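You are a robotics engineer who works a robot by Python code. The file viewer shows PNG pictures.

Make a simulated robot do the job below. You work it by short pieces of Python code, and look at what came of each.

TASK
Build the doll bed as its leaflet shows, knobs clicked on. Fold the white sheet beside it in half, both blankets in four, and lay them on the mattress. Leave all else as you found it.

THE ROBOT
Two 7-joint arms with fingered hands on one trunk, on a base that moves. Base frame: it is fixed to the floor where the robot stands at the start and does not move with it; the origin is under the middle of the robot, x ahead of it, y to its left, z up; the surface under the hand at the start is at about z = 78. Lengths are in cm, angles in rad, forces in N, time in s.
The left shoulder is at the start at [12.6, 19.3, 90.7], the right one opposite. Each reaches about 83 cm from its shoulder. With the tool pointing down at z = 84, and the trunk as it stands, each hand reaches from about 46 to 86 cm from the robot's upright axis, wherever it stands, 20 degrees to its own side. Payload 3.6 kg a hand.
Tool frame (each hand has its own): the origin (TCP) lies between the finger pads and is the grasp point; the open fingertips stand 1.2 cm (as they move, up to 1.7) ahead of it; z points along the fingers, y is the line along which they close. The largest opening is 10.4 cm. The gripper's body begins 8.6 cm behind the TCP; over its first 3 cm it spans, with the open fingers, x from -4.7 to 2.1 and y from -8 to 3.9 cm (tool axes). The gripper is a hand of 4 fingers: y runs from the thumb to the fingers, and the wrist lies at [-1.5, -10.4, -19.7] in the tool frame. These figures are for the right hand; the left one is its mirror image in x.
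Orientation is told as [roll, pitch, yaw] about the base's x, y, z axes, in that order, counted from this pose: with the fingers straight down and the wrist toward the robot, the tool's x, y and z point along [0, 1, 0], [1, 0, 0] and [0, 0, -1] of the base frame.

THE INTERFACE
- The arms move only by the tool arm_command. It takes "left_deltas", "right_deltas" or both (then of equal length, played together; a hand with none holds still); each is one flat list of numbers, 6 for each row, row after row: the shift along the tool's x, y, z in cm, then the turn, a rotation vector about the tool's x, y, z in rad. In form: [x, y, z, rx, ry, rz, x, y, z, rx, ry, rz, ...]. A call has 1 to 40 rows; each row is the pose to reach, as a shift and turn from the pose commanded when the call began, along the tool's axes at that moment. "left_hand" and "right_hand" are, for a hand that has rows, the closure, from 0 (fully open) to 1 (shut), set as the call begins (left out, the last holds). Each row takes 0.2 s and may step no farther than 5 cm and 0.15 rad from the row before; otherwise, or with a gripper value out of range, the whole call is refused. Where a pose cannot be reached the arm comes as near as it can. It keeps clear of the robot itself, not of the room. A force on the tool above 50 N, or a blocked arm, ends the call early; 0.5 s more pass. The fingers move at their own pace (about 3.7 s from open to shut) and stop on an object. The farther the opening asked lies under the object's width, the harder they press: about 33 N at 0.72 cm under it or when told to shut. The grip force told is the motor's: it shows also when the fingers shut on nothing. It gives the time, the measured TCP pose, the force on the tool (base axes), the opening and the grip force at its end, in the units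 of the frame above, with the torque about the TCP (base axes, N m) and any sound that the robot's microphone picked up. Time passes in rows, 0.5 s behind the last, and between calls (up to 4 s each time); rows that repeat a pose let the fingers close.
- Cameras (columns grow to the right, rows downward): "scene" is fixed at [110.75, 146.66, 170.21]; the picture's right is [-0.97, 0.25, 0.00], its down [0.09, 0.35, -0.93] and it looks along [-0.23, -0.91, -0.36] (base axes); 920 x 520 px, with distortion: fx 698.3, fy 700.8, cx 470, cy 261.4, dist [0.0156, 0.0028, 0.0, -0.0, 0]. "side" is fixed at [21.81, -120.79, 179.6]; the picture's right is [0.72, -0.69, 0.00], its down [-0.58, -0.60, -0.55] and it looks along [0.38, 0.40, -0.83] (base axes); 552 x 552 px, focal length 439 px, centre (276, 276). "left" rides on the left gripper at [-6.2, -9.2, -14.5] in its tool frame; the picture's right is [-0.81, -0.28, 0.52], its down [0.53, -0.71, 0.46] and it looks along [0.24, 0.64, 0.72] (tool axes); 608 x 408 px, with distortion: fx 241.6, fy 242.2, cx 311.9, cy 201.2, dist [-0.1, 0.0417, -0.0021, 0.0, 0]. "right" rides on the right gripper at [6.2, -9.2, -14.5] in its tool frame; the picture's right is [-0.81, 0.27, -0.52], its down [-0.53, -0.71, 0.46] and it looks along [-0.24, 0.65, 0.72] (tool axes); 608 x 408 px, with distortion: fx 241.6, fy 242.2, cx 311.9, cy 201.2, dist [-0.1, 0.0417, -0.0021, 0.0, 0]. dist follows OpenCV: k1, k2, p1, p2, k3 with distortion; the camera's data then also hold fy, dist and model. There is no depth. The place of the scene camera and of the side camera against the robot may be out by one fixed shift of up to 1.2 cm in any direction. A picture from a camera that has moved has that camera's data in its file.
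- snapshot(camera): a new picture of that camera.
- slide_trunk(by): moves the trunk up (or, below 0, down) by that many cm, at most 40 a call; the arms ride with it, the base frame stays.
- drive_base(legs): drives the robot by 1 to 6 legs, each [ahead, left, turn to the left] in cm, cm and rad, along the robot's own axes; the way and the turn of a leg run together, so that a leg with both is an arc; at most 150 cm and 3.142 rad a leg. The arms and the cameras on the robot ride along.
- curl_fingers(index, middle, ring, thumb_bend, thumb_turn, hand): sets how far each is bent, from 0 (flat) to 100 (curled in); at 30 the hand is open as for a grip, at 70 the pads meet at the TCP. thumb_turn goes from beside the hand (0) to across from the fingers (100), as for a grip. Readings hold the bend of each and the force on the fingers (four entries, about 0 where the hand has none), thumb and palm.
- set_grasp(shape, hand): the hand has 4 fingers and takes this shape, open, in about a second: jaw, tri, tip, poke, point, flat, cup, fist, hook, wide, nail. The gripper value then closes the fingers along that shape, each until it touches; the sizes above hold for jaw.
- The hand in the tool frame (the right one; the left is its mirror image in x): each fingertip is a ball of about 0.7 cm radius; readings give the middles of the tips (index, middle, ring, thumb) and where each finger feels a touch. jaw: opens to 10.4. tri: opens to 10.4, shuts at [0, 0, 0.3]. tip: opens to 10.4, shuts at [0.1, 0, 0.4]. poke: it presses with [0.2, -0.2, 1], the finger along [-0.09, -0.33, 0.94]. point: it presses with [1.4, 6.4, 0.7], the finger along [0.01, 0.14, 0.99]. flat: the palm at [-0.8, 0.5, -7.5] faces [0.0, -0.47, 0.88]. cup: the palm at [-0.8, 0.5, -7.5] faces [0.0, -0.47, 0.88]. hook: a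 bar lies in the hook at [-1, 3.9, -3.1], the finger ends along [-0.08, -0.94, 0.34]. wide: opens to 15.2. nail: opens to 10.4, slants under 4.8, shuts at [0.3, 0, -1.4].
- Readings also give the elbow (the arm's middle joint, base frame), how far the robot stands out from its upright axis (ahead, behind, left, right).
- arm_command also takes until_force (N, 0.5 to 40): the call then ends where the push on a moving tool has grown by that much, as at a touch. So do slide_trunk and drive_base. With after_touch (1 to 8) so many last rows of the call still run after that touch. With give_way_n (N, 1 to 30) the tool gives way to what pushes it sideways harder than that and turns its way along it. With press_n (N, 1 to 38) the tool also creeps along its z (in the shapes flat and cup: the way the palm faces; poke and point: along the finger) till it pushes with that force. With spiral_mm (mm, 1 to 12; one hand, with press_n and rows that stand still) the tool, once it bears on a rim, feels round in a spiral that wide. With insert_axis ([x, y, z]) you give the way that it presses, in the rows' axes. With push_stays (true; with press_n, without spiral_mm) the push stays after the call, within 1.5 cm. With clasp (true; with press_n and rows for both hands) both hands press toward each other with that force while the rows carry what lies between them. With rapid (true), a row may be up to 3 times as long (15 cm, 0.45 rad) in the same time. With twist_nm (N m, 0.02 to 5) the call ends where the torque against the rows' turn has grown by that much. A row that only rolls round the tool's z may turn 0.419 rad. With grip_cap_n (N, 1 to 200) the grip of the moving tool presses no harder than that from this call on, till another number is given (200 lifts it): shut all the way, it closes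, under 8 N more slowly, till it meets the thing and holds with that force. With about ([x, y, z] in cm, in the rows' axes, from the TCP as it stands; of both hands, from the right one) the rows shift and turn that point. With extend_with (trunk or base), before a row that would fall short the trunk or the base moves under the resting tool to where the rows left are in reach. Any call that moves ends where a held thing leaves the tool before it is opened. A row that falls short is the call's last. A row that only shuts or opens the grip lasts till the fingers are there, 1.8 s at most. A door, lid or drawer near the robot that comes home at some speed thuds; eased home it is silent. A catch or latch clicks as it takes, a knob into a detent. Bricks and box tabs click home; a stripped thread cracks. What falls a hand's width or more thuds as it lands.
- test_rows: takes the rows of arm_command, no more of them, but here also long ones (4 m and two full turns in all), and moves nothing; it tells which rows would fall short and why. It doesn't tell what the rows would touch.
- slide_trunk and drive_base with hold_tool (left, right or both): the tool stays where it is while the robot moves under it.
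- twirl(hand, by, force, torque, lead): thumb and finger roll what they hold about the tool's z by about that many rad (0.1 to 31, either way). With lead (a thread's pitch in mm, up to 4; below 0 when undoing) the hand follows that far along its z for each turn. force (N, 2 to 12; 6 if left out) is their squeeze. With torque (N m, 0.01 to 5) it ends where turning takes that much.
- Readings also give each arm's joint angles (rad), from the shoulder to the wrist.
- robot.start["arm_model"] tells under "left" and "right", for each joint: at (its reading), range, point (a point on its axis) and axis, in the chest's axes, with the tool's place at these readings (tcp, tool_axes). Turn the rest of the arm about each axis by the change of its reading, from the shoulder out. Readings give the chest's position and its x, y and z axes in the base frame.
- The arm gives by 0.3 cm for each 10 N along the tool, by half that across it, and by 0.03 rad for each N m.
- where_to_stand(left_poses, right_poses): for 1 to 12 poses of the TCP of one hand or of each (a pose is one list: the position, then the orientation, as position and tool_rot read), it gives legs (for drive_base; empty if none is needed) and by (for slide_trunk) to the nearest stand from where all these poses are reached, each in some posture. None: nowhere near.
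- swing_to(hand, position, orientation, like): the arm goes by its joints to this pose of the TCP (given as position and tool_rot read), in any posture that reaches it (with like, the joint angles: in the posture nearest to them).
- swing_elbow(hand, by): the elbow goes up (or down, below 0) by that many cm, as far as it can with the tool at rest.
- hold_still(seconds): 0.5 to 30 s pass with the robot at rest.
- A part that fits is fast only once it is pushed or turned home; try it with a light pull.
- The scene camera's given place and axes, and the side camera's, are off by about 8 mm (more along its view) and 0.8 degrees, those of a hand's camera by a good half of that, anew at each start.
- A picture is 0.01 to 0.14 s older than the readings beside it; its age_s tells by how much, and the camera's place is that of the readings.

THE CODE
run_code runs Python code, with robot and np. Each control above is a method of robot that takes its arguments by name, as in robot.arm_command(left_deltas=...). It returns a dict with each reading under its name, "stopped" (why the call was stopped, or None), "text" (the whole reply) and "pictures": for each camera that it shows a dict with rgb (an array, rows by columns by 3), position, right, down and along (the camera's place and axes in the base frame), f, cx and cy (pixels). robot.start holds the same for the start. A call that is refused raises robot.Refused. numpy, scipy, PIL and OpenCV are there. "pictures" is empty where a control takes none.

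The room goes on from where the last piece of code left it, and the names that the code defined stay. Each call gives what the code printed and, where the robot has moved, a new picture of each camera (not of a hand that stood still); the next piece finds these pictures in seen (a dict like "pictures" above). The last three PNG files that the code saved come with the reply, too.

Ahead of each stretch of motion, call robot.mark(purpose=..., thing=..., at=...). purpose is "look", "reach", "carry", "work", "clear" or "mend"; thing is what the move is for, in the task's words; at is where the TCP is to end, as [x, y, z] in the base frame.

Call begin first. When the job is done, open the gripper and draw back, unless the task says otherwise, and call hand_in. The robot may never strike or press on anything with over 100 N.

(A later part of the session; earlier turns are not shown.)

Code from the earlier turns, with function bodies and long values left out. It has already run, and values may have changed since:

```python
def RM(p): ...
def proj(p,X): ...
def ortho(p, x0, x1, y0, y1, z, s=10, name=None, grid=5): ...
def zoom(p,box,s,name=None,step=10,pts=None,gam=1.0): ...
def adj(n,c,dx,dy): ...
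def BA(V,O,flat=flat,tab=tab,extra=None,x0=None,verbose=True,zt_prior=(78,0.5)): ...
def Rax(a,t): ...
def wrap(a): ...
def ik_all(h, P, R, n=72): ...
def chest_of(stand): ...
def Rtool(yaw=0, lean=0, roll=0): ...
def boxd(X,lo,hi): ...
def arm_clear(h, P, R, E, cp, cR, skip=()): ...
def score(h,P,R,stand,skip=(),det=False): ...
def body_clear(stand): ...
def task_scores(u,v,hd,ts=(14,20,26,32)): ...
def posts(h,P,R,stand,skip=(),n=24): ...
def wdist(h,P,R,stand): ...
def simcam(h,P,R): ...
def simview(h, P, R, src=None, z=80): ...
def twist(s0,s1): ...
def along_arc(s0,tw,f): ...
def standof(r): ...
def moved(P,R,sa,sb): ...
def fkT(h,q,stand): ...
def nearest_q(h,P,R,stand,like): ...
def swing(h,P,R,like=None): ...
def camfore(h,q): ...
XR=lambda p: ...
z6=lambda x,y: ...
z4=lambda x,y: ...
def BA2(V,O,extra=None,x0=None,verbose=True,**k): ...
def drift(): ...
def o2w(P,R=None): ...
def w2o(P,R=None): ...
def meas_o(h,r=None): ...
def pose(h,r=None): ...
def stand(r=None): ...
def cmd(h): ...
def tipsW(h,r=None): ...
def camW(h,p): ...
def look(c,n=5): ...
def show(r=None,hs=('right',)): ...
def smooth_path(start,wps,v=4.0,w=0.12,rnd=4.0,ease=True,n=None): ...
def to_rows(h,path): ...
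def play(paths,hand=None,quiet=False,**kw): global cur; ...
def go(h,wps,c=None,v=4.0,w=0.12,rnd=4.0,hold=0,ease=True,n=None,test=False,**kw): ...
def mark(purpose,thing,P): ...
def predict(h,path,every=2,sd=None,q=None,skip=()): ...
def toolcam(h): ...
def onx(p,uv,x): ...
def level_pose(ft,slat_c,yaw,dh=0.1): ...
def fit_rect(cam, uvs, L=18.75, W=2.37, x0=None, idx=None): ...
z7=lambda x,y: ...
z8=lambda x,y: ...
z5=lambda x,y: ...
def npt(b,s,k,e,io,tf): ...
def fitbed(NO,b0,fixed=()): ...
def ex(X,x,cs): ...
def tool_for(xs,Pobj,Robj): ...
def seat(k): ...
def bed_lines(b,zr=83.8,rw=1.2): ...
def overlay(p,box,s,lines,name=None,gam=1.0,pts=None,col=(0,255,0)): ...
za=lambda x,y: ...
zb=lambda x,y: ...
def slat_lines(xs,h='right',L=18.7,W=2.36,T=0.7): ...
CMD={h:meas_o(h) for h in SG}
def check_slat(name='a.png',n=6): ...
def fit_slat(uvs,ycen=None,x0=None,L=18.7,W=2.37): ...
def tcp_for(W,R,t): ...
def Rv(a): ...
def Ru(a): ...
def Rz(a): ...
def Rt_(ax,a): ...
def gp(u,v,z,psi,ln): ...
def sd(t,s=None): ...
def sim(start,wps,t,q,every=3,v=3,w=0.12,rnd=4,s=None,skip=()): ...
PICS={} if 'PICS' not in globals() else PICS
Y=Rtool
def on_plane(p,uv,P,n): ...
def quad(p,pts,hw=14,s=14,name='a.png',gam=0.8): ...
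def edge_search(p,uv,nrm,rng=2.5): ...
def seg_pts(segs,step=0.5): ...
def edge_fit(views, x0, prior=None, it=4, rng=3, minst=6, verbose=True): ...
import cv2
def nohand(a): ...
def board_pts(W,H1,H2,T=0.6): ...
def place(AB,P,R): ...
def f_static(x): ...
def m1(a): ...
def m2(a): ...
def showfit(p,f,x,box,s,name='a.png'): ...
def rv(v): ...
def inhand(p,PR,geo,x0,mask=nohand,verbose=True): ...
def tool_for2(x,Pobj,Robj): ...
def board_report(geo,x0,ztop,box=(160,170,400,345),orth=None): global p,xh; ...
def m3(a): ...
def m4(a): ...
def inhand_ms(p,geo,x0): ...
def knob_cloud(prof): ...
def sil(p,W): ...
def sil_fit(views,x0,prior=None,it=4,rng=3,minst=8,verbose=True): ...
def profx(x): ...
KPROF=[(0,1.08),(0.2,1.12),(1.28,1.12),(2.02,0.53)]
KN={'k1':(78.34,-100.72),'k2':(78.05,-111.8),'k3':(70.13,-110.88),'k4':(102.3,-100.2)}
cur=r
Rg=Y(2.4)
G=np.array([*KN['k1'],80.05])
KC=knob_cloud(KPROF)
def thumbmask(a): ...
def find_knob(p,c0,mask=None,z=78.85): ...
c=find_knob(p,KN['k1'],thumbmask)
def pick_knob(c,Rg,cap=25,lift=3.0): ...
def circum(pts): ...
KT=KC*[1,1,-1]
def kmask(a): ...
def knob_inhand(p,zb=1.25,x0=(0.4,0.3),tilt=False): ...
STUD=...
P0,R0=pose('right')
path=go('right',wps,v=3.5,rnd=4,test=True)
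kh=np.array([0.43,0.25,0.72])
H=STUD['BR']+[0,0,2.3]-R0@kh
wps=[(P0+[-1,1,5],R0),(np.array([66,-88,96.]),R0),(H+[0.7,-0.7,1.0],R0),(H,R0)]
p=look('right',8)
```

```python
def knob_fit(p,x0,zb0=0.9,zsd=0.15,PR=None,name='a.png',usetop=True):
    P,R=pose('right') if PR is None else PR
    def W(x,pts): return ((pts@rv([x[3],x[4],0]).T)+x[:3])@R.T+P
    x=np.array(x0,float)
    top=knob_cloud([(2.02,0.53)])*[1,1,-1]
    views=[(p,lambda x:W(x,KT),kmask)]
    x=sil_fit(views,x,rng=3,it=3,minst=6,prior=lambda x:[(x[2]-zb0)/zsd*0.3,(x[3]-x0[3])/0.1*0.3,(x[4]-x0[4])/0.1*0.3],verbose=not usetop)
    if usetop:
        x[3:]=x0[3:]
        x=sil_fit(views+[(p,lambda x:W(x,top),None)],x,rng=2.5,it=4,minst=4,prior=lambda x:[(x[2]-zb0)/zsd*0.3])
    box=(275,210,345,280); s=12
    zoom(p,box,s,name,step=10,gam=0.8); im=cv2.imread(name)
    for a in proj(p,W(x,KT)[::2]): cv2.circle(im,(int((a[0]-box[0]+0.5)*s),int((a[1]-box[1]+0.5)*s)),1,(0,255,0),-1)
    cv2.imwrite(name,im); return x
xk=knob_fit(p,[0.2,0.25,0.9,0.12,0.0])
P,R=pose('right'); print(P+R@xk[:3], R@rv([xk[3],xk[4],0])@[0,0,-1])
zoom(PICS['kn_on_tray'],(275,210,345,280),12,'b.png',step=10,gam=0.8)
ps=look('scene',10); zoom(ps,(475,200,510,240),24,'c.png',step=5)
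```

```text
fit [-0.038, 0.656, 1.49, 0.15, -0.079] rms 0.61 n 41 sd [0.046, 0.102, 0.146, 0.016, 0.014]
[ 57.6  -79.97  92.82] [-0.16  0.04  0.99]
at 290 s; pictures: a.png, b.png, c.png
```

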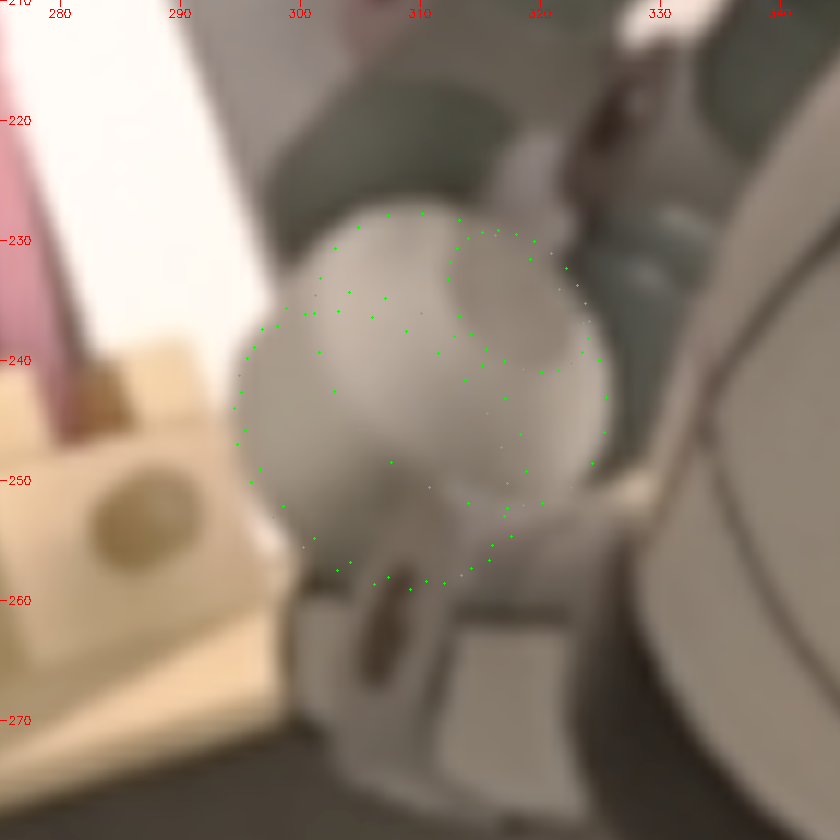

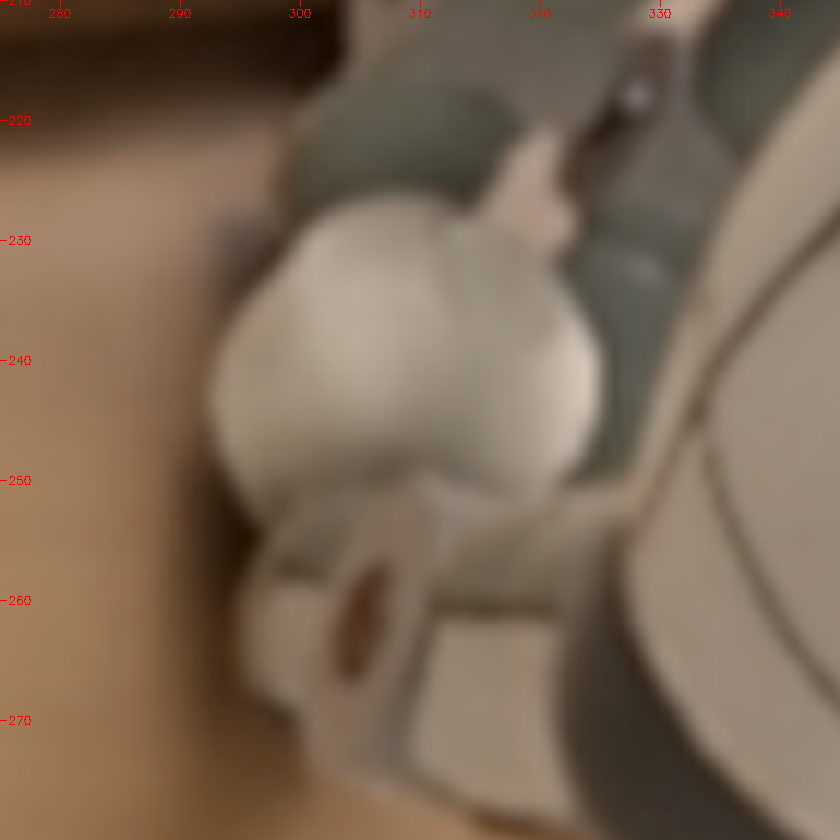

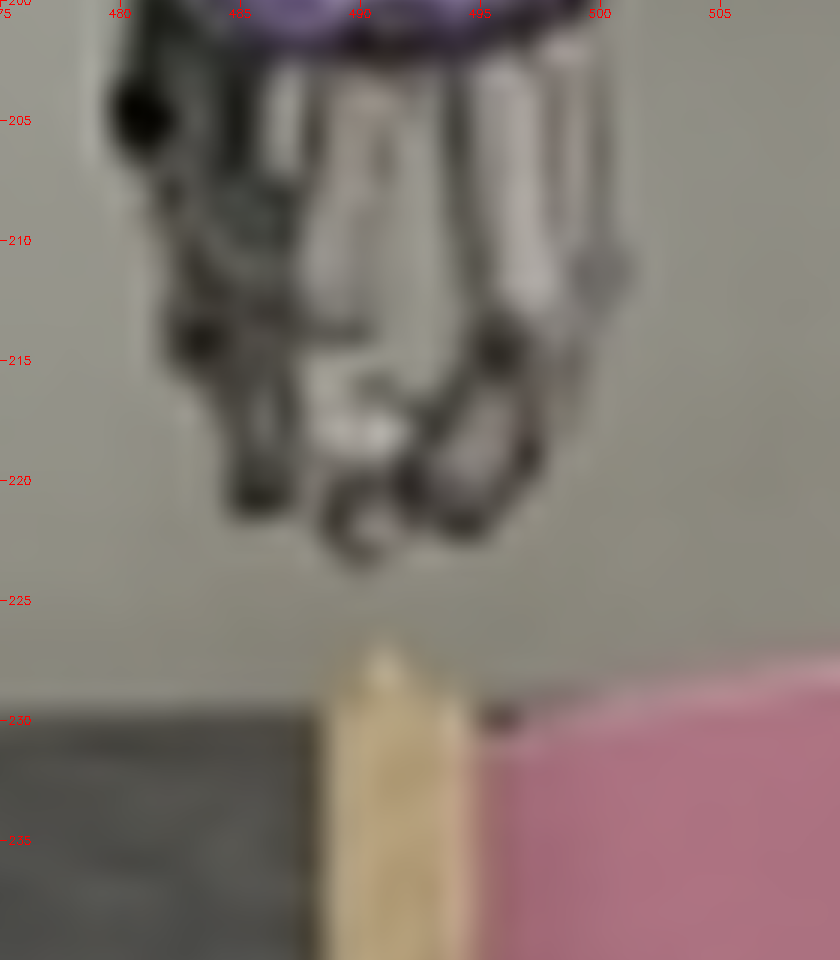

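```python
kh=np.array([0.27,0.2,0.85])
Rk=Y(2.4)@rv([-0.12,0.06,0])
S=np.array([57.47,-80.67,91.3])
H=S-Rk@kh
CMD['right']=meas_o('right')
r=go('right',[(H+[0,0,1.6],Rk),(H+[0,0,0.9],Rk)],v=0.5,w=0.05,rnd=0.3)
p=look('right',6); PICS['br2']=p
xk=knob_fit(p,[0.2,0.25,0.9,0.12,-0.06],zb0=0.85,zsd=0.02)
ortho(p,54.5,60.5,-83.5,-77.5,90.47,130,'b.png',0.5)
P,R=pose('right'); print(P+R@xk[:3], R@rv([xk[3],xk[4],0])@[0,0,-1], circum([cur['right_touch'][i] for i in (0,1,3)]))
```

```text
t 291.9 stopped: None | trunk 23.7
 right P [ 57.94 -80.66  92.99] rpy [ 0.059 -0.12   2.393] F [ 0.12 -0.08  0.6 ] Tq [-0.01 -0.04 -0.01] w 1.17 g 24.9 ff [21.0, 0.1, 0.0, 0.0, 20.9, 0.0]
   q [ 2.29  0.95 -1.94  1.97  2.34 -0.95 -1.15] elb [  65.61 -115.36  117.8 ] camfore [3.5 8.8]
  > right_touch: [[0.46, 1.36, 0.3], -, -, [0.36, -0.61, 0.24]]
  > right joints allow a turn about the tool's z of: [0.698, -2.618]
  > stops so far: 1
fit [0.751, 0.56, 0.856, 0.03, 0.11] rms 0.83 n 43 sd [0.029, 0.027, 0.021, 0.018, 0.016]
Traceback (most recent call last):
  File "code158", line 10, in <module>
    P,R=pose('right'); print(P+R@xk[:3], R@rv([xk[3],xk[4],0])@[0,0,-1], circum([cur['right_touch'][i] for i in (0,1,3)]))
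                                                                         ~~~~~~^^^^^^^^^^^^^^^^^^^^^^^^^^^^^^^^^^^^^^^^^^
  File "code155", line 2, in circum
    a=np.array(pts)[:,:2]; A=2*(a[1:]-a[0]); b=(a[1:]**2).sum(1)-(a[0]**2).sum(); c=np.linalg.solve(A,b); return c,np.linalg.norm(a[0]-c)
      ~~~~~~~~^^^^^
ValueError: setting an array element with a sequence. The requested array has an inhomogeneous shape after 1 dimensions. The detected shape was (3,) + inhomogeneous part.
at 292 s; pictures: scene, right, side, a.png, b.png
```

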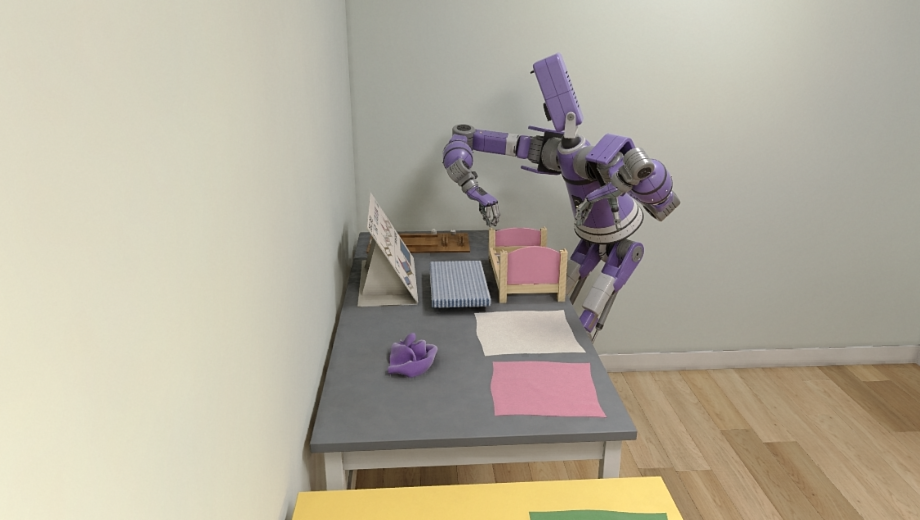

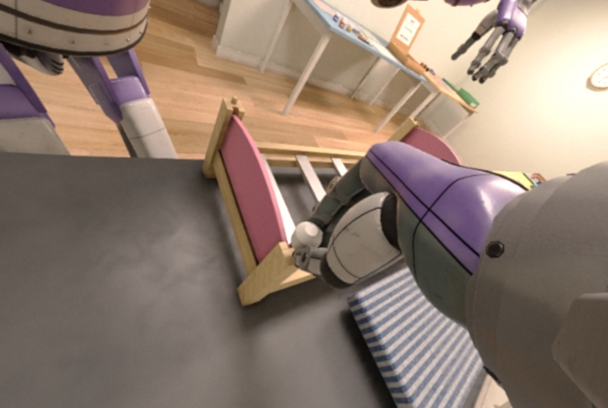

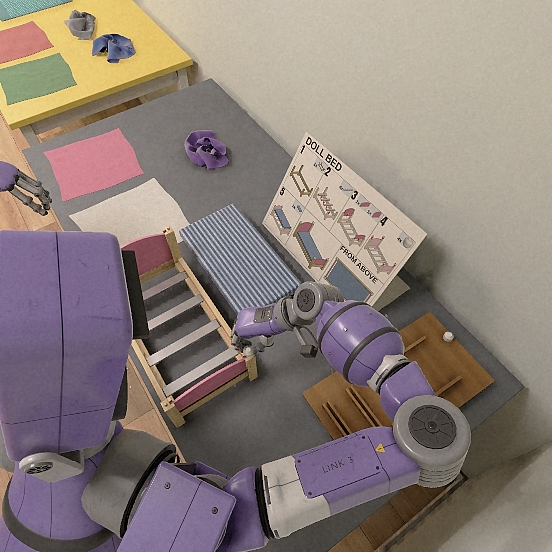

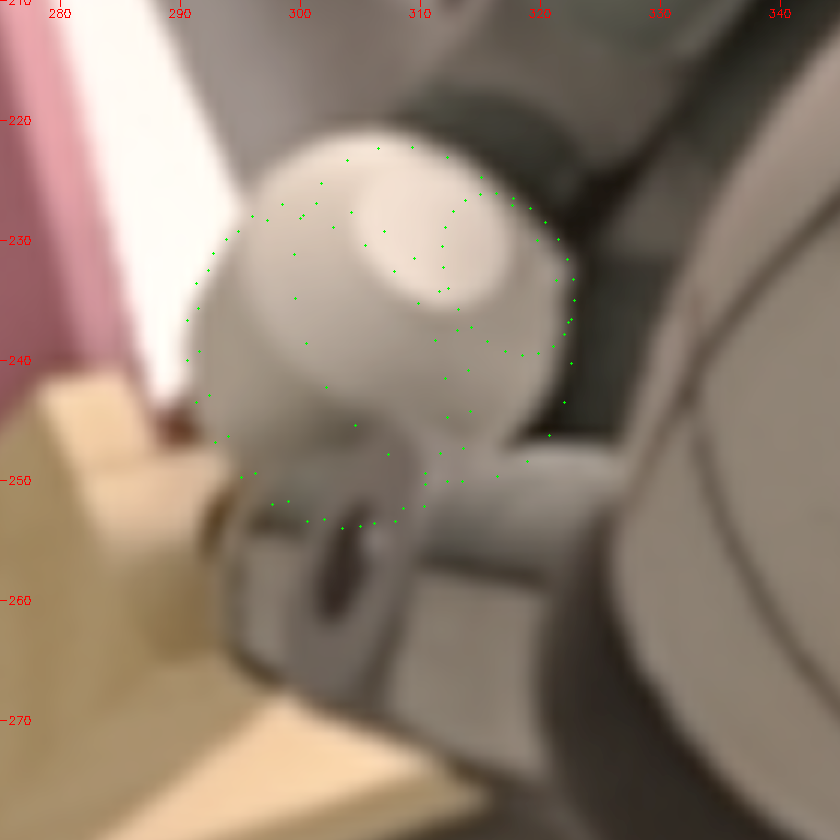

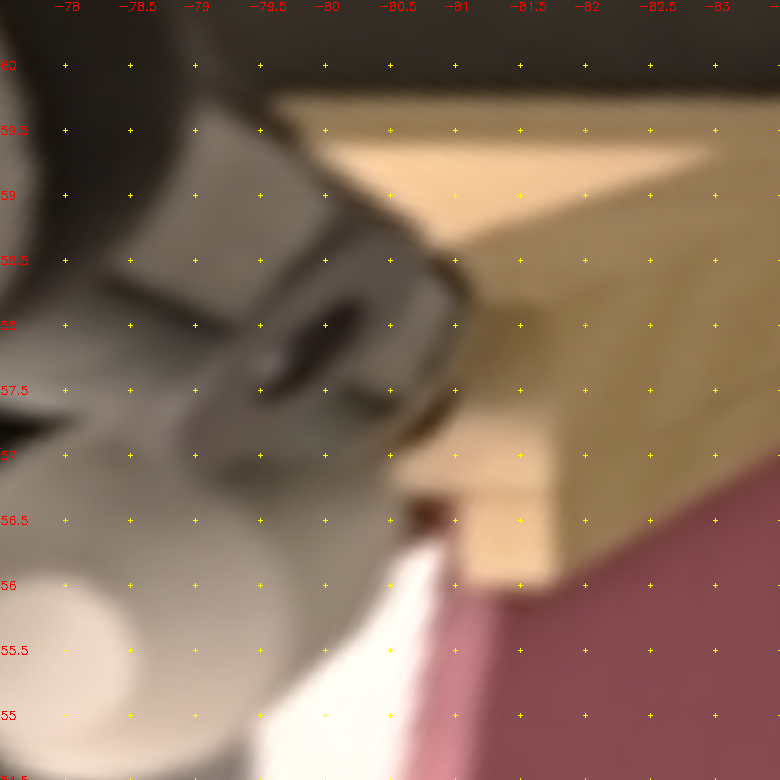

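```python
def kmask(a): return ~((a[:,1]>244)&(a[:,0]>294))
for zb in (0.85,1.2):
    xk=knob_fit(p,[0.6,0.4,zb,0.15,-0.2],zb0=zb,zsd=0.02)
    xk=knob_fit(p,xk,zb0=zb,zsd=0.02)
    P,R=pose('right'); Rk_=rv([xk[3],xk[4],0]); print('bottom',P+R@xk[:3],'axis', R@Rk_@[0,0,-1])
    for i in (0,3): 
        q=Rk_.T@(np.array(cur['right_touch'][i])-xk[:3]); print('  touch in knob',q,np.hypot(q[0],q[1]))
print(cur['right_fingertips'])
```

```text
fit [0.546, 0.57, 0.845, 0.037, -0.249] rms 0.65 n 42 sd [0.017, 0.023, 0.02, 0.011, 0.01]
fit [0.546, 0.571, 0.845, 0.037, -0.249] rms 0.65 n 42 sd [0.017, 0.023, 0.02, 0.011, 0.01]
bottom [ 57.05 -80.65  92.25] axis [-0.07 -0.19  0.98]
  touch in knob [-0.22  0.77 -0.54] 0.8000922643768227
  touch in knob [-0.32 -1.2  -0.5 ] 1.2445161326357421
fit [0.443, 0.83, 1.187, 0.021, -0.23] rms 0.71 n 42 sd [0.021, 0.028, 0.026, 0.012, 0.01]
fit [0.443, 0.831, 1.187, 0.021, -0.23] rms 0.71 n 42 sd [0.021, 0.028, 0.026, 0.012, 0.01]
bottom [ 56.89 -80.38  91.94] axis [-0.04 -0.19  0.98]
  touch in knob [-0.19  0.51 -0.88] 0.5443931521984864
  touch in knob [-0.29 -1.46 -0.87] 1.4886571883426147
[[0.47, 1.71, 0.37], [-0.93, 0.64, 0.24], [-2.46, -0.4, -6.57], [0.24, -1.09, 0.25]]
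at 292 s; pictures: a.png
```

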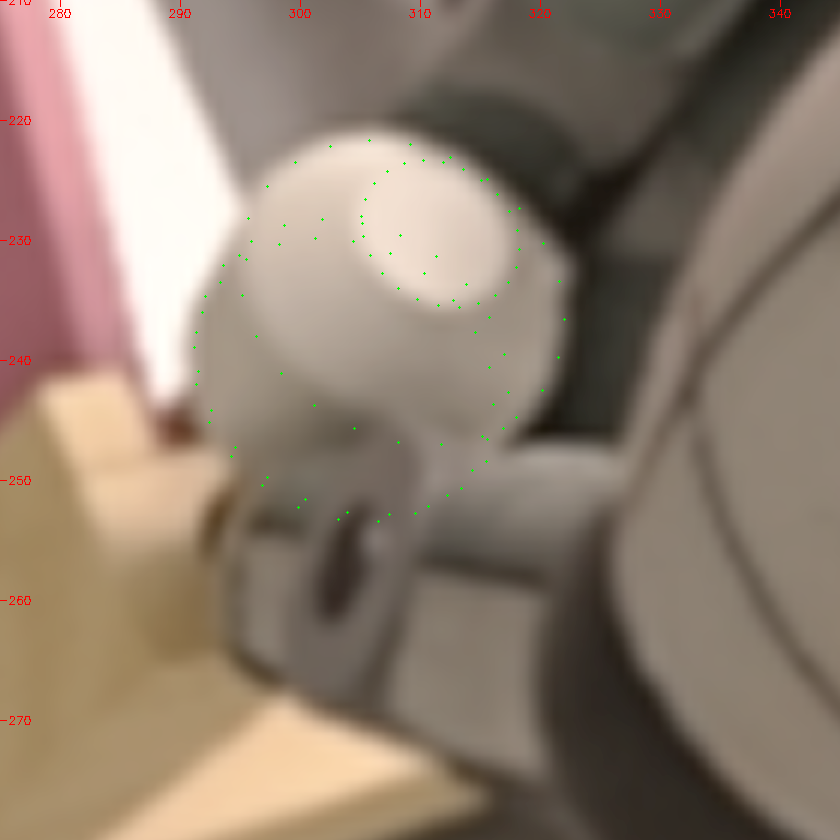

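```python
xk=knob_fit(p,[0.62,0.38,0.6,0.04,-0.25],zb0=0.62,zsd=0.02)
P,R=pose('right'); B=P+R@xk[:3]; print(B)
R2=R@rv([0.03,0.08,0])
H=S-R2@xk[:3]
CMD['right']=meas_o('right')
r=go('right',[(H+[0,0,0.8],R2),(H+[0,0,0.35],R2)],v=0.25,w=0.03,rnd=0.2)
p=look('right',6); PICS['br3']=p
xk=knob_fit(p,xk,zb0=0.62,zsd=0.02)
P,R=pose('right'); print('bottom',P+R@xk[:3],'axis', R@rv([xk[3],xk[4],0])@[0,0,-1],cur['right_fingertips'])
ps=look('scene',10); zoom(ps,(475,205,510,240),24,'c.png',step=5)
```

```text
fit [0.614, 0.403, 0.623, 0.046, -0.261] rms 0.63 n 42 sd [0.019, 0.024, 0.02, 0.012, 0.011]
[ 57.16 -80.82  92.46]
t 293.8 stopped: None | trunk 23.8
 right P [ 58.27 -80.48  92.17] rpy [ 0.134 -0.089  2.393] F [-0.25  0.26  0.3 ] Tq [-0.05 -0.04  0.01] w 1.02 g 24.7 ff [17.3, 0.0, 0.0, 0.0, 18.5, 0.0]
   q [ 2.29  0.89 -1.97  1.9   2.37 -1.   -1.14] elb [  66.18 -113.34  118.1 ] camfore [3.9 8.6]
  > right_touch: [[0.53, 1.28, 0.41], -, -, [0.11, -0.52, 0.18]]
  > right joints allow a turn about the tool's z of: [0.698, -2.443]
  > stops so far: 1
fit [0.514, 0.405, 0.621, -0.025, -0.438] rms 0.72 n 41 sd [0.023, 0.024, 0.02, 0.013, 0.012]
bottom [ 57.53 -80.6   91.66] axis [-0.12 -0.29  0.95] [[0.79, 1.65, 0.46], [-0.93, -0.02, -0.22], [-2.46, -0.4, -6.57], [-0.03, -1.03, 0.09]]
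at 294 s; pictures: scene, right, side, a.png, c.png
```

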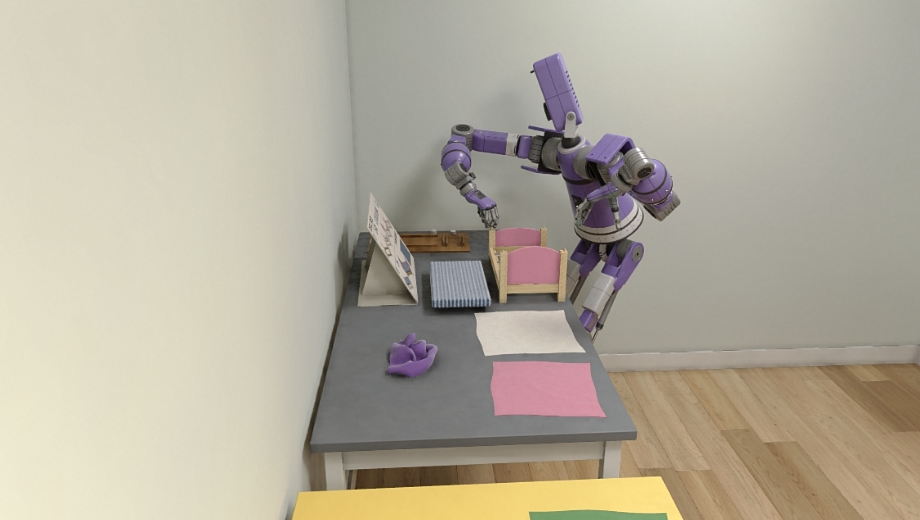

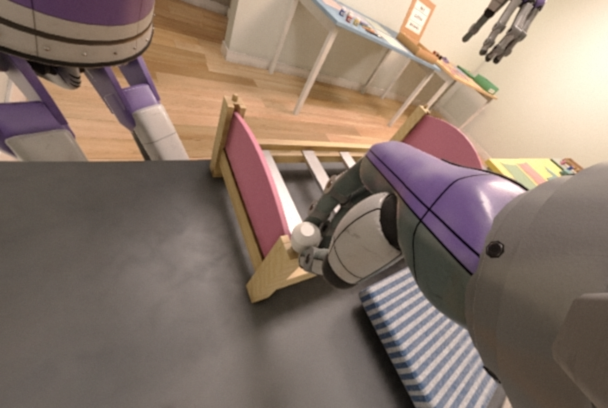

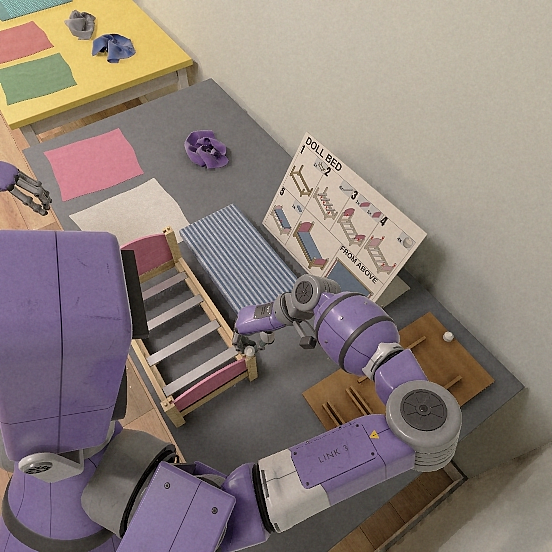

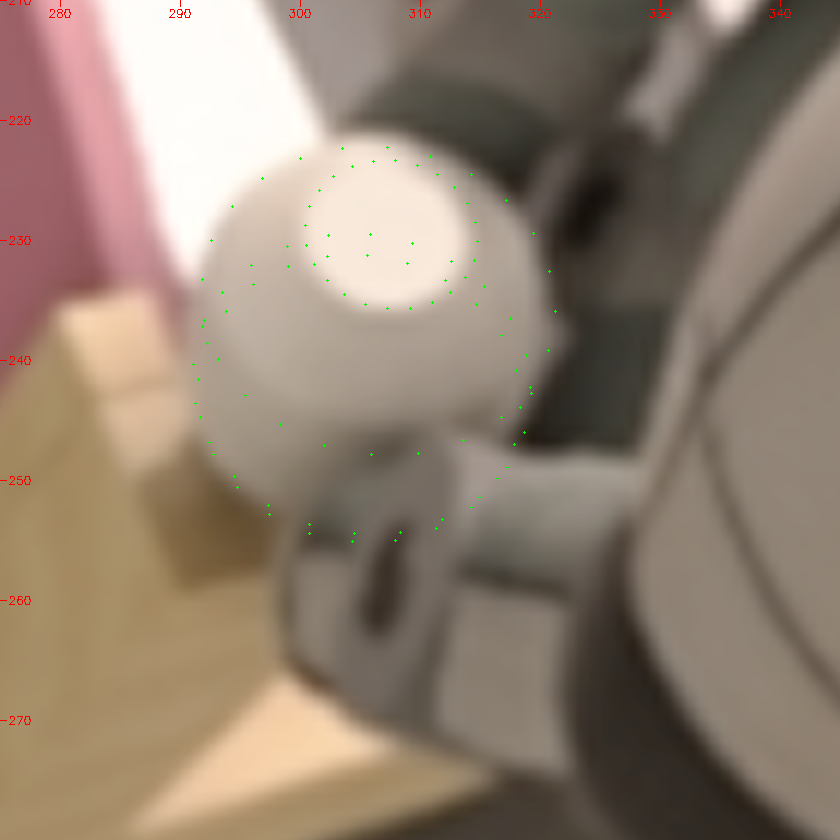

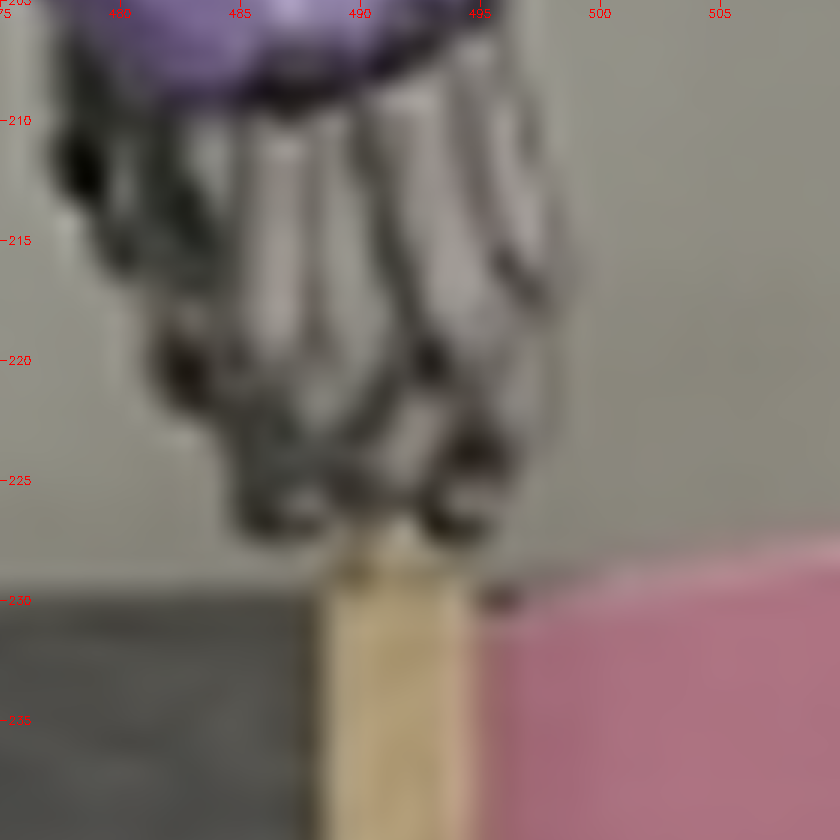

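```python
Pc,Rc=cmd('right')
mark('work','knob 1',Pc-[0,0,1])
r=go('right',[(Pc+[-0.03,-0.04,-1.1],Rc)],v=0.16,ease=False,until_force=1.2,grip_cap_n=8)
p=look('right',6); PICS['br4']=p
xk=knob_fit(p,xk,zb0=0.62,zsd=0.02)
P,R=pose('right'); print('bottom',P+R@xk[:3],'axis', R@rv([xk[3],xk[4],0])@[0,0,-1],cur['right_fingertips'],tipsW('right'))
ps=look('scene',10); zoom(ps,(475,205,510,240),24,'c.png',step=5)
```

```text
t 294.9 stopped: stopped in row 3 (right hand): the force on the tool changed by as much as was asked; the commanded pose now lies on the row's line, as far along as the tool got | trunk 23.8
 right P [ 58.2  -80.47  92.  ] rpy [ 0.134 -0.089  2.393] F [-0.61  0.6   1.5 ] Tq [-0.03 -0.04 -0.01] w 0.78 g 10.9 ff [9.3, 0.0, 0.1, 0.1, 8.4, 0.0]
   q [ 2.29  0.89 -1.97  1.9   2.37 -0.99 -1.14] elb [  66.18 -113.34  118.  ] camfore [3.9 8.6]
  > right_touch: [[0.81, 1.16, 0.48], -, -, [0.19, -0.74, 0.28]]
  > right joints allow a turn about the tool's z of: [0.698, -2.443]
  > stops so far: 1
  > stopped in row 3 (right hand): the force on the tool changed by as much as was asked; the commanded pose now lies on the row's line, as far along as the tool got
fit [0.694, 0.174, 0.625, -0.036, -0.405] rms 0.73 n 43 sd [0.024, 0.021, 0.021, 0.011, 0.012]
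bottom [ 57.52 -80.88  91.49] axis [-0.09 -0.28  0.96] [[0.89, 1.53, 0.52], [-0.87, 0.47, 0.09], [-2.46, -0.4, -6.57], [0.03, -1.17, 0.36]] [[ 56.41 -80.1   91.74]
 [ 58.43 -79.51  91.84]
 [ 61.15 -78.68  98.12]
 [ 58.98 -81.3   91.54]]
at 295 s; pictures: scene, side, a.png, c.png
```

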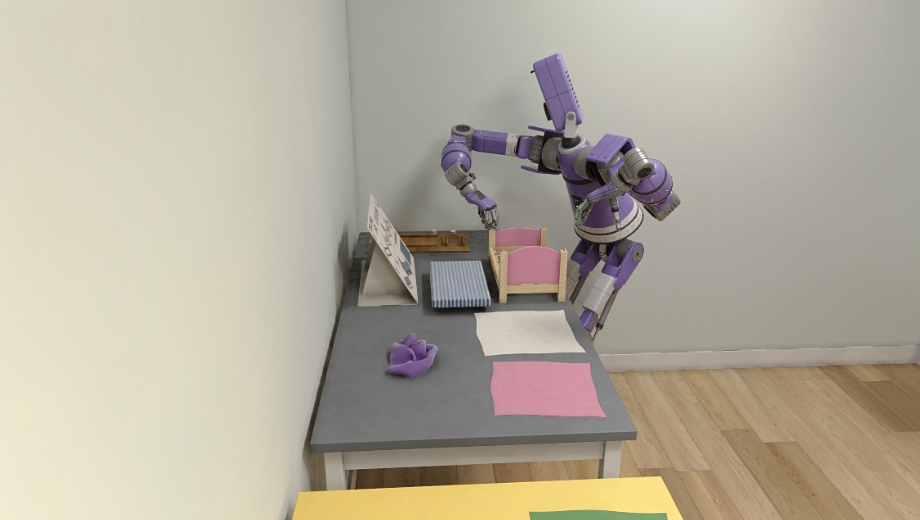

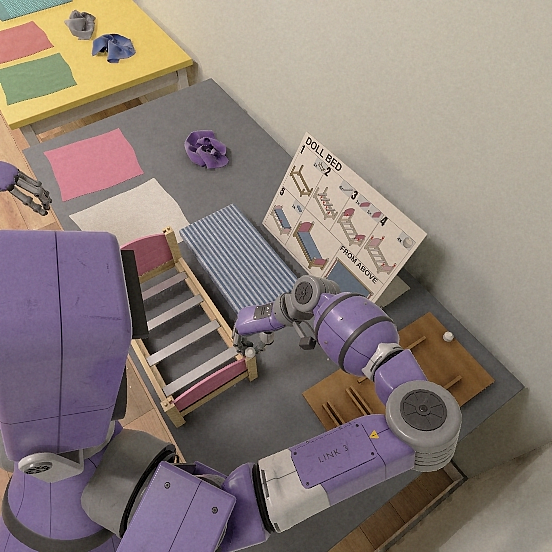

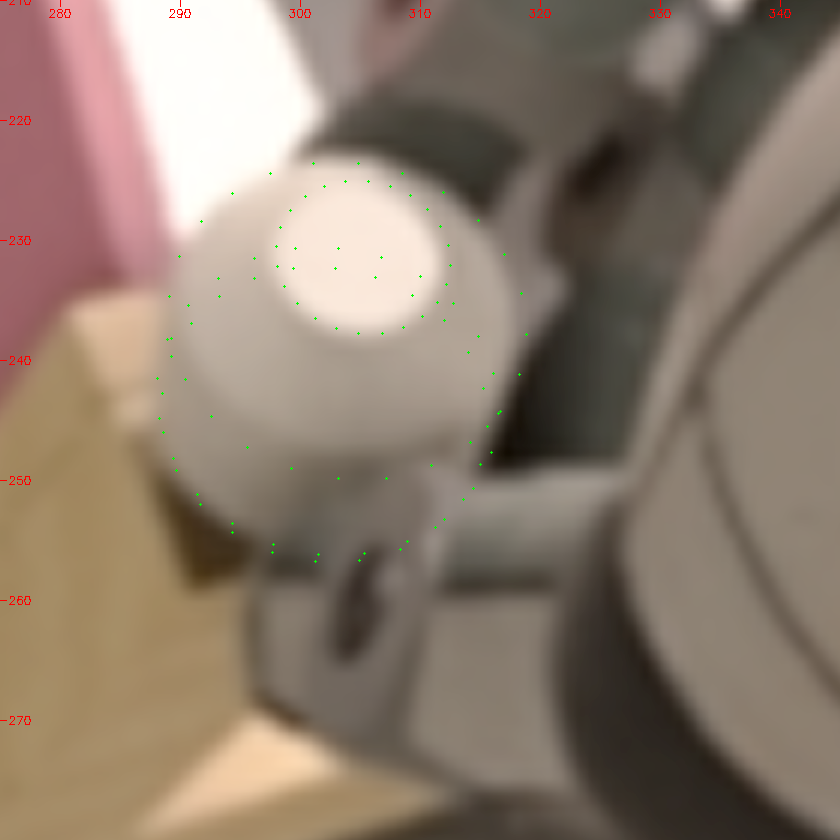

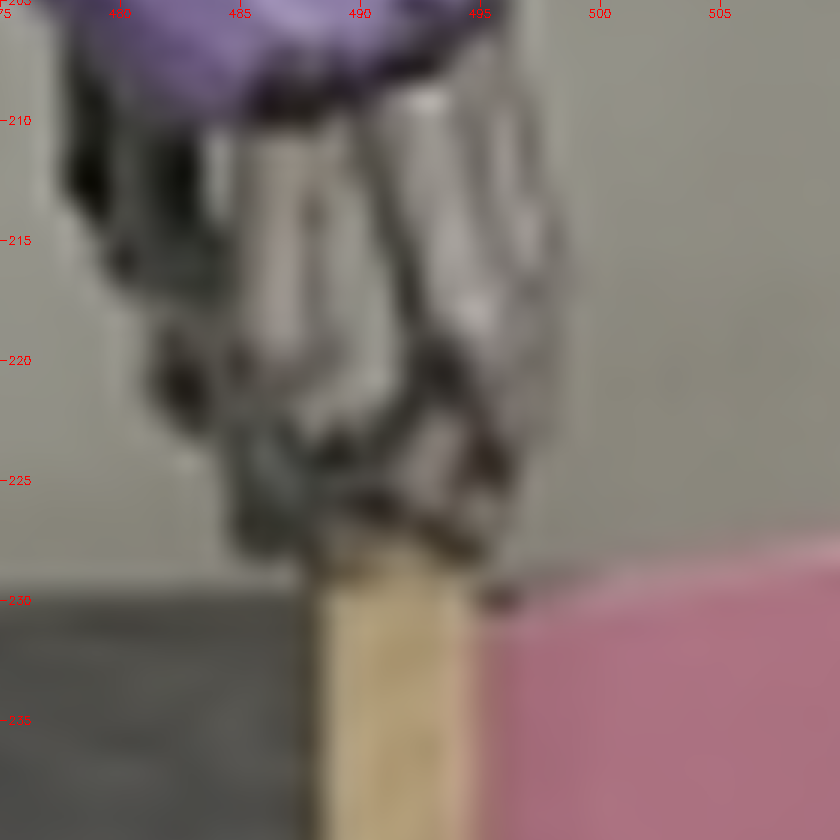

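```python
pd=look('side',16); PICS['side_br']=pd
def post_lines(S,ztop,sgn):
    u0,u1=S[0]+0.75*sgn,S[0]-1.4*sgn; v0,v1=S[1]-1.09,S[1]+1.09
    L=[]
    for z in (ztop,77.95): L+= [((u0,v0,z),(u1,v0,z)),((u1,v0,z),(u1,v1,z)),((u1,v1,z),(u0,v1,z)),((u0,v1,z),(u0,v0,z))]
    for u in (u0,u1):
        for v in (v0,v1): L.append(((u,v,ztop),(u,v,77.95)))
    return L
box=(230,335,275,390); s=18
zoom(pd,box,s,'a.png',step=5); im=cv2.imread('a.png'); im0=im.copy()
def dots(im,p,W,box,s,col):
    for a in proj(p,W): cv2.circle(im,(int((a[0]-box[0]+0.5)*s),int((a[1]-box[1]+0.5)*s)),1,col,-1)
dots(im,pd,seg_pts(post_lines((57.5,-80.66),90.47,1),0.3)[0],box,s,(255,0,0))
Wk=((KT@rv([xk[3],xk[4],0]).T)+xk[:3])@R.T+P
dots(im,pd,Wk[::2],box,s,(0,255,0))
cv2.imwrite('a.png',np.hstack([im0,im]))
```

```text
at 295 s; pictures: a.png
```

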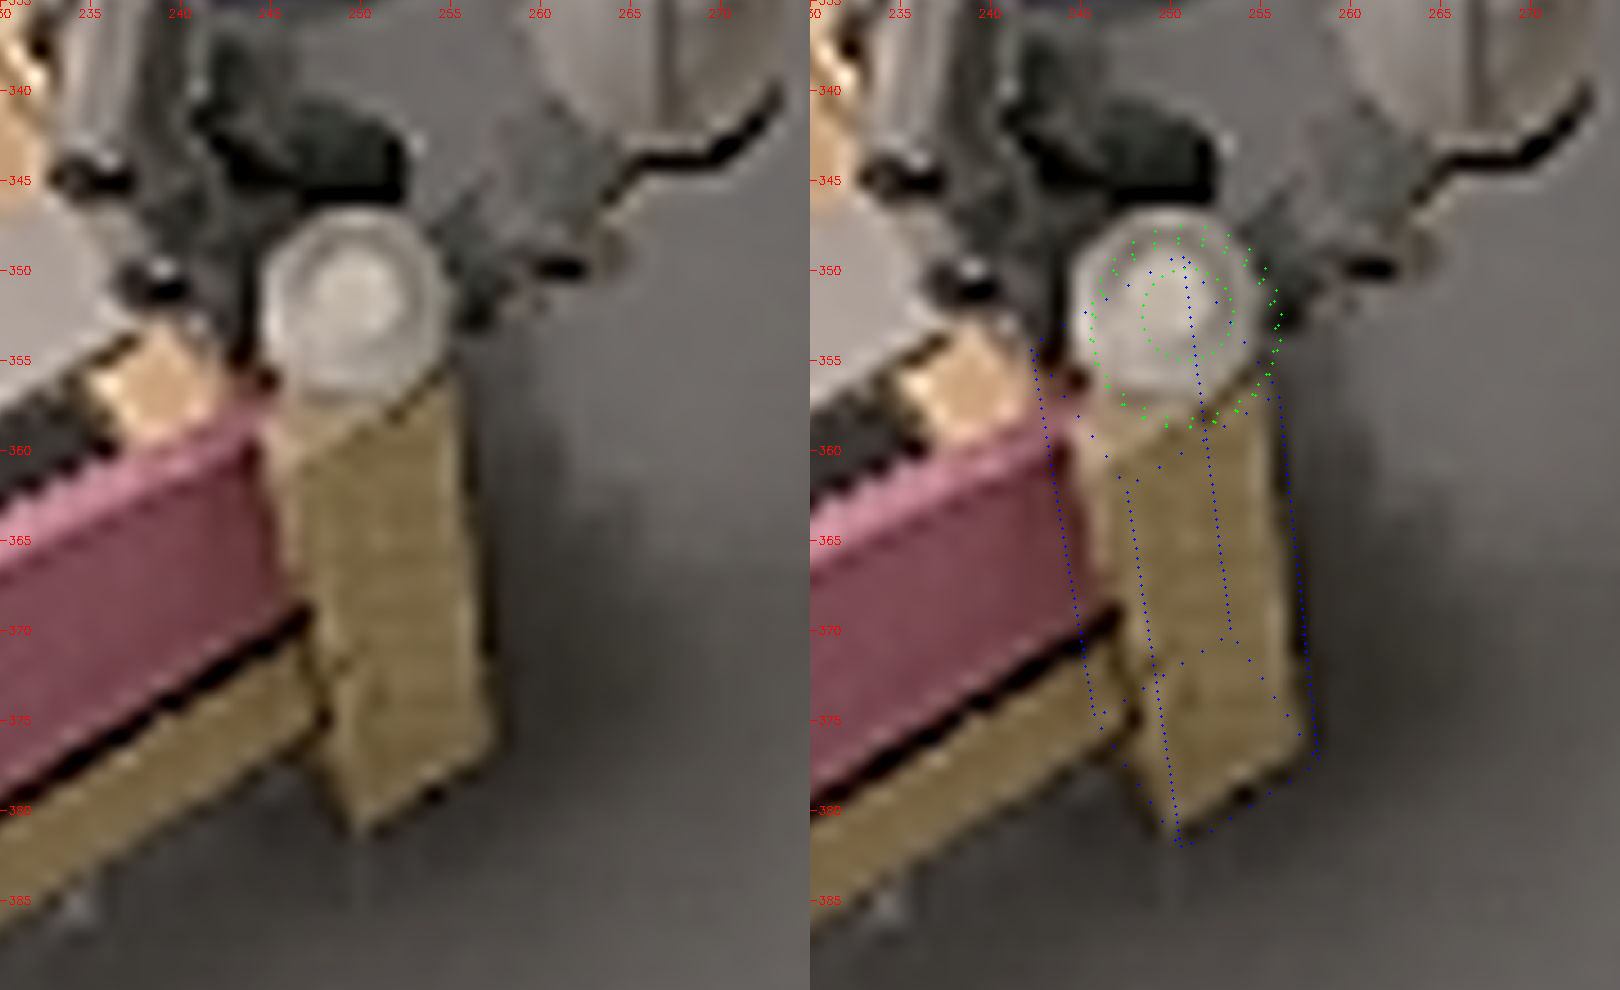

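```python
CMD['right']=meas_o('right'); Pc,Rc=pose('right')
r=go('right',[(Pc+[0.02,0.08,-0.02],Rc),(Pc+[0.03,0.1,-0.9],Rc)],v=0.12,rnd=0.02,ease=False,until_force=5)
p=look('right',6); PICS['br5']=p
xk=knob_fit(p,xk,zb0=0.85,zsd=0.02)
P,R=pose('right'); print('bottom',P+R@xk[:3],'axis', R@rv([xk[3],xk[4],0])@[0,0,-1],cur['right_fingertips'],tipsW('right'))
pd=look('side',12); zoom(pd,(230,335,275,390),14,'c.png',step=5)
```

```text
t 297.2 stopped: stopped in row 9 (right hand): the force on the tool changed by as much as was asked; the commanded pose now lies on the row's line, as far along as the tool got | trunk 23.8
 right P [ 58.33 -80.3   91.49] rpy [ 0.134 -0.089  2.393] F [0.03 0.41 1.2 ] Tq [-0.05 -0.02  0.  ] w 0.93 g 7.9 ff [8.1, 0.1, 0.0, 0.1, 7.1, 0.0]
   q [ 2.27  0.88 -1.97  1.89  2.36 -0.99 -1.15] elb [  66.24 -113.12  117.7 ] camfore [3.9 8.6]
  > right_touch: [[0.82, 1.03, 0.5], -, -, [0.2, -0.76, 0.32]]
  > right joints allow a turn about the tool's z of: [0.698, -2.443]
  > stops so far: 1
  > stopped in row 9 (right hand): the force on the tool changed by as much as was asked; the commanded pose now lies on the row's line, as far along as the tool got
fit [0.621, 0.285, 0.852, -0.006, -0.238] rms 0.59 n 42 sd [0.019, 0.022, 0.02, 0.011, 0.01]
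bottom [ 57.57 -80.6   90.76] axis [-0.   -0.14  0.99] [[0.86, 1.54, 0.51], [-0.89, 0.58, 0.16], [-2.46, -0.4, -6.57], [0.01, -1.32, 0.28]] [[ 56.55 -79.91  91.24]
 [ 58.47 -79.26  91.27]
 [ 61.28 -78.52  97.61]
 [ 59.24 -81.22  91.1 ]]
at 297 s; pictures: scene, right, side, a.png, c.png
```

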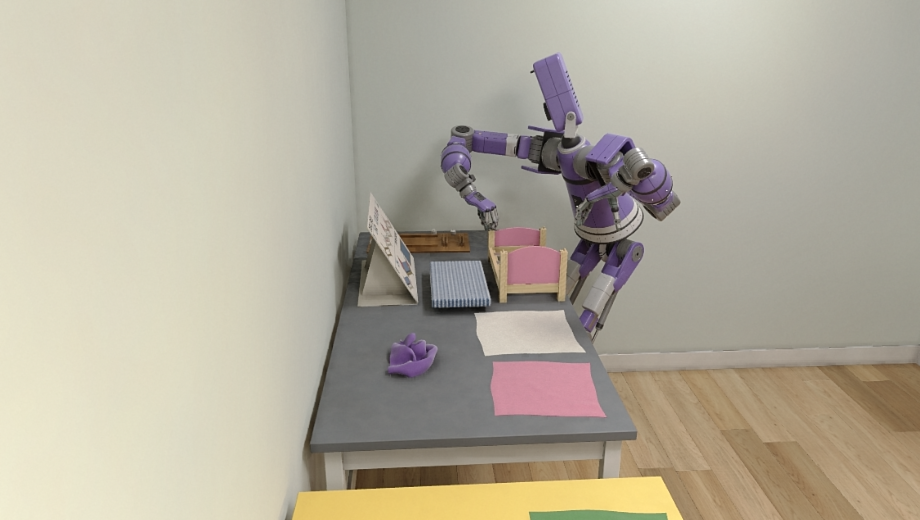

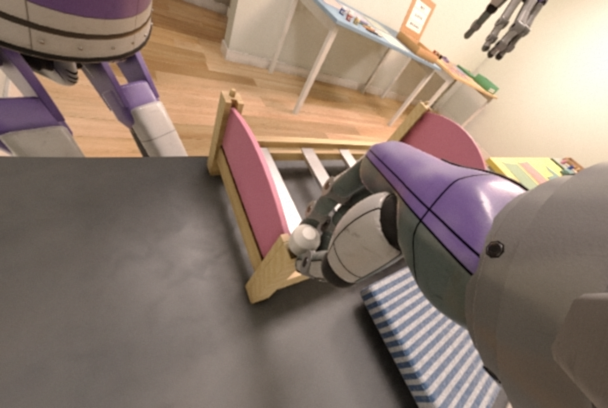

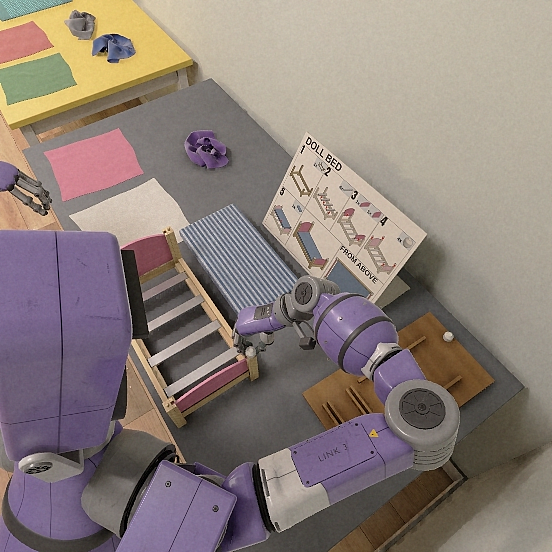

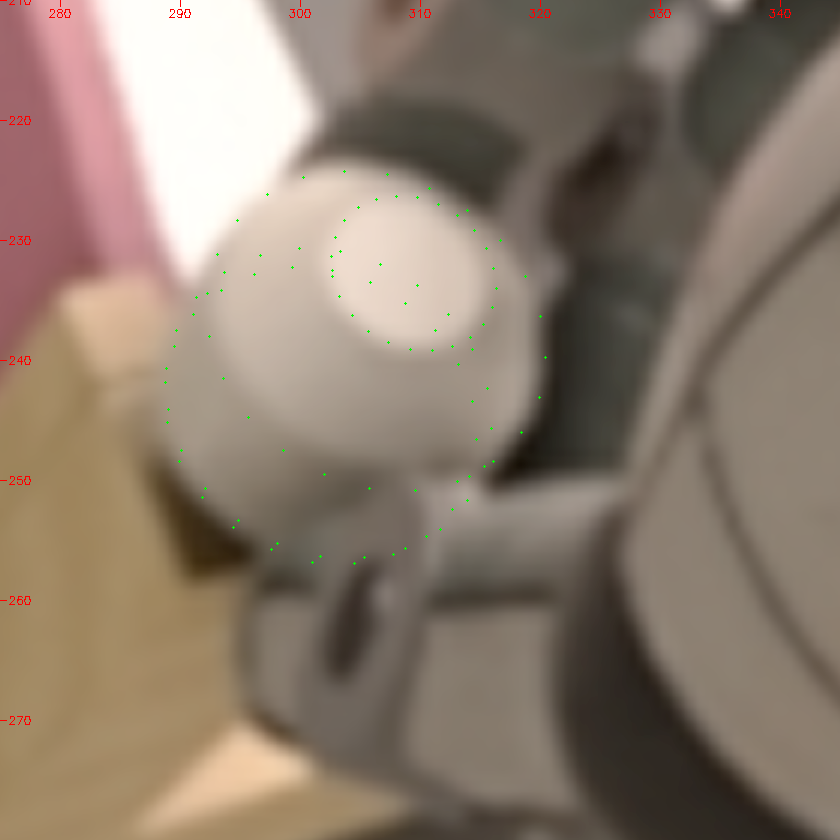

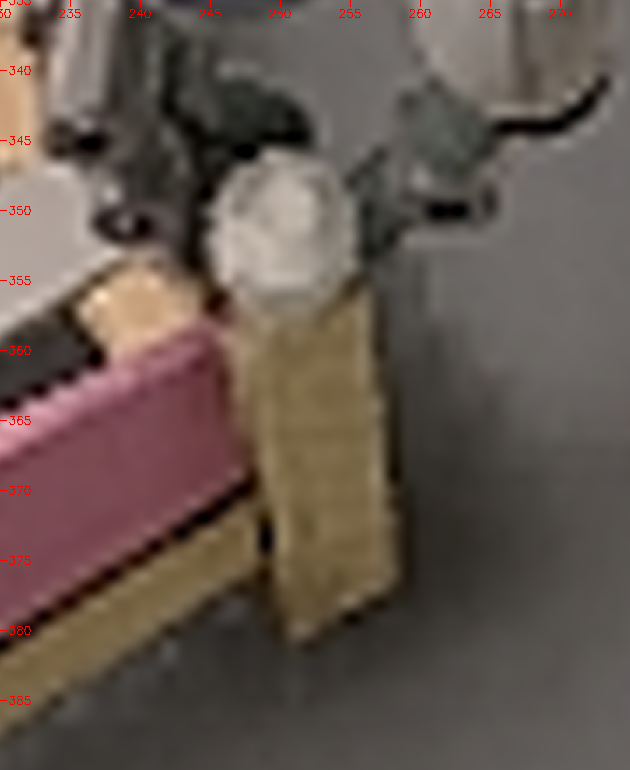

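```python
CMD['right']=meas_o('right'); Pc,Rc=pose('right')
r=play({'right':[(Pc+[0,0,0.03],Rc)]*3},{'right':0.68},quiet=True)
Rk=Y(2.4)
K=np.array([57.65,-80.6])
T0=np.array([K[0],K[1],95.0])-Rk@np.array([0.03,0.2,0])
r=go('right',[(Pc+[-0.1,-0.1,1.6],Rc),(T0,Rk)],v=1.0,w=0.06,rnd=0.6,quiet=True)
p=look('right',6); PICS['br6']=p
def knob_on(p,c0,z0,mask=thumbmask,name='a.png',zsd=0.1):
    top=knob_cloud([(2.02,0.53)])
    def W(x,pts): return pts@rv([x[3],x[4],0]).T+x[:3]
    x=np.array([c0[0],c0[1],z0,0,0])
    x=sil_fit([(p,lambda x:W(x,KC),mask)],x,rng=4,it=4,minst=6,prior=lambda x:[(x[2]-z0)/0.01,x[3]/0.01,x[4]/0.01],verbose=False)
    x=sil_fit([(p,lambda x:W(x,KC),mask),(p,lambda x:W(x,top),None)],x,rng=2.5,it=4,minst=4,prior=lambda x:[(x[2]-z0)/0.01])
    uv=proj(p,x[None,:3]+[0,0,1])[0]; box=(int(uv[0])-35,int(uv[1])-35,int(uv[0])+35,int(uv[1])+35); s=11
    zoom(p,box,s,name,step=10,gam=0.8); im=cv2.imread(name); dots(im,p,W(x,KC)[::2],box,s,(0,255,0)); cv2.imwrite(name,im); return x
x=knob_on(p,K,90.75)
ps=look('scene',10); zoom(ps,(475,205,510,240),20,'c.png',step=5)
```

```text
fit [57.603, -80.775, 90.75, 0.019, -0.002] rms 0.86 n 45 sd [0.026, 0.019, 0.003, 0.013, 0.014]
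at 301 s; pictures: scene, right, side, a.png, c.png
```

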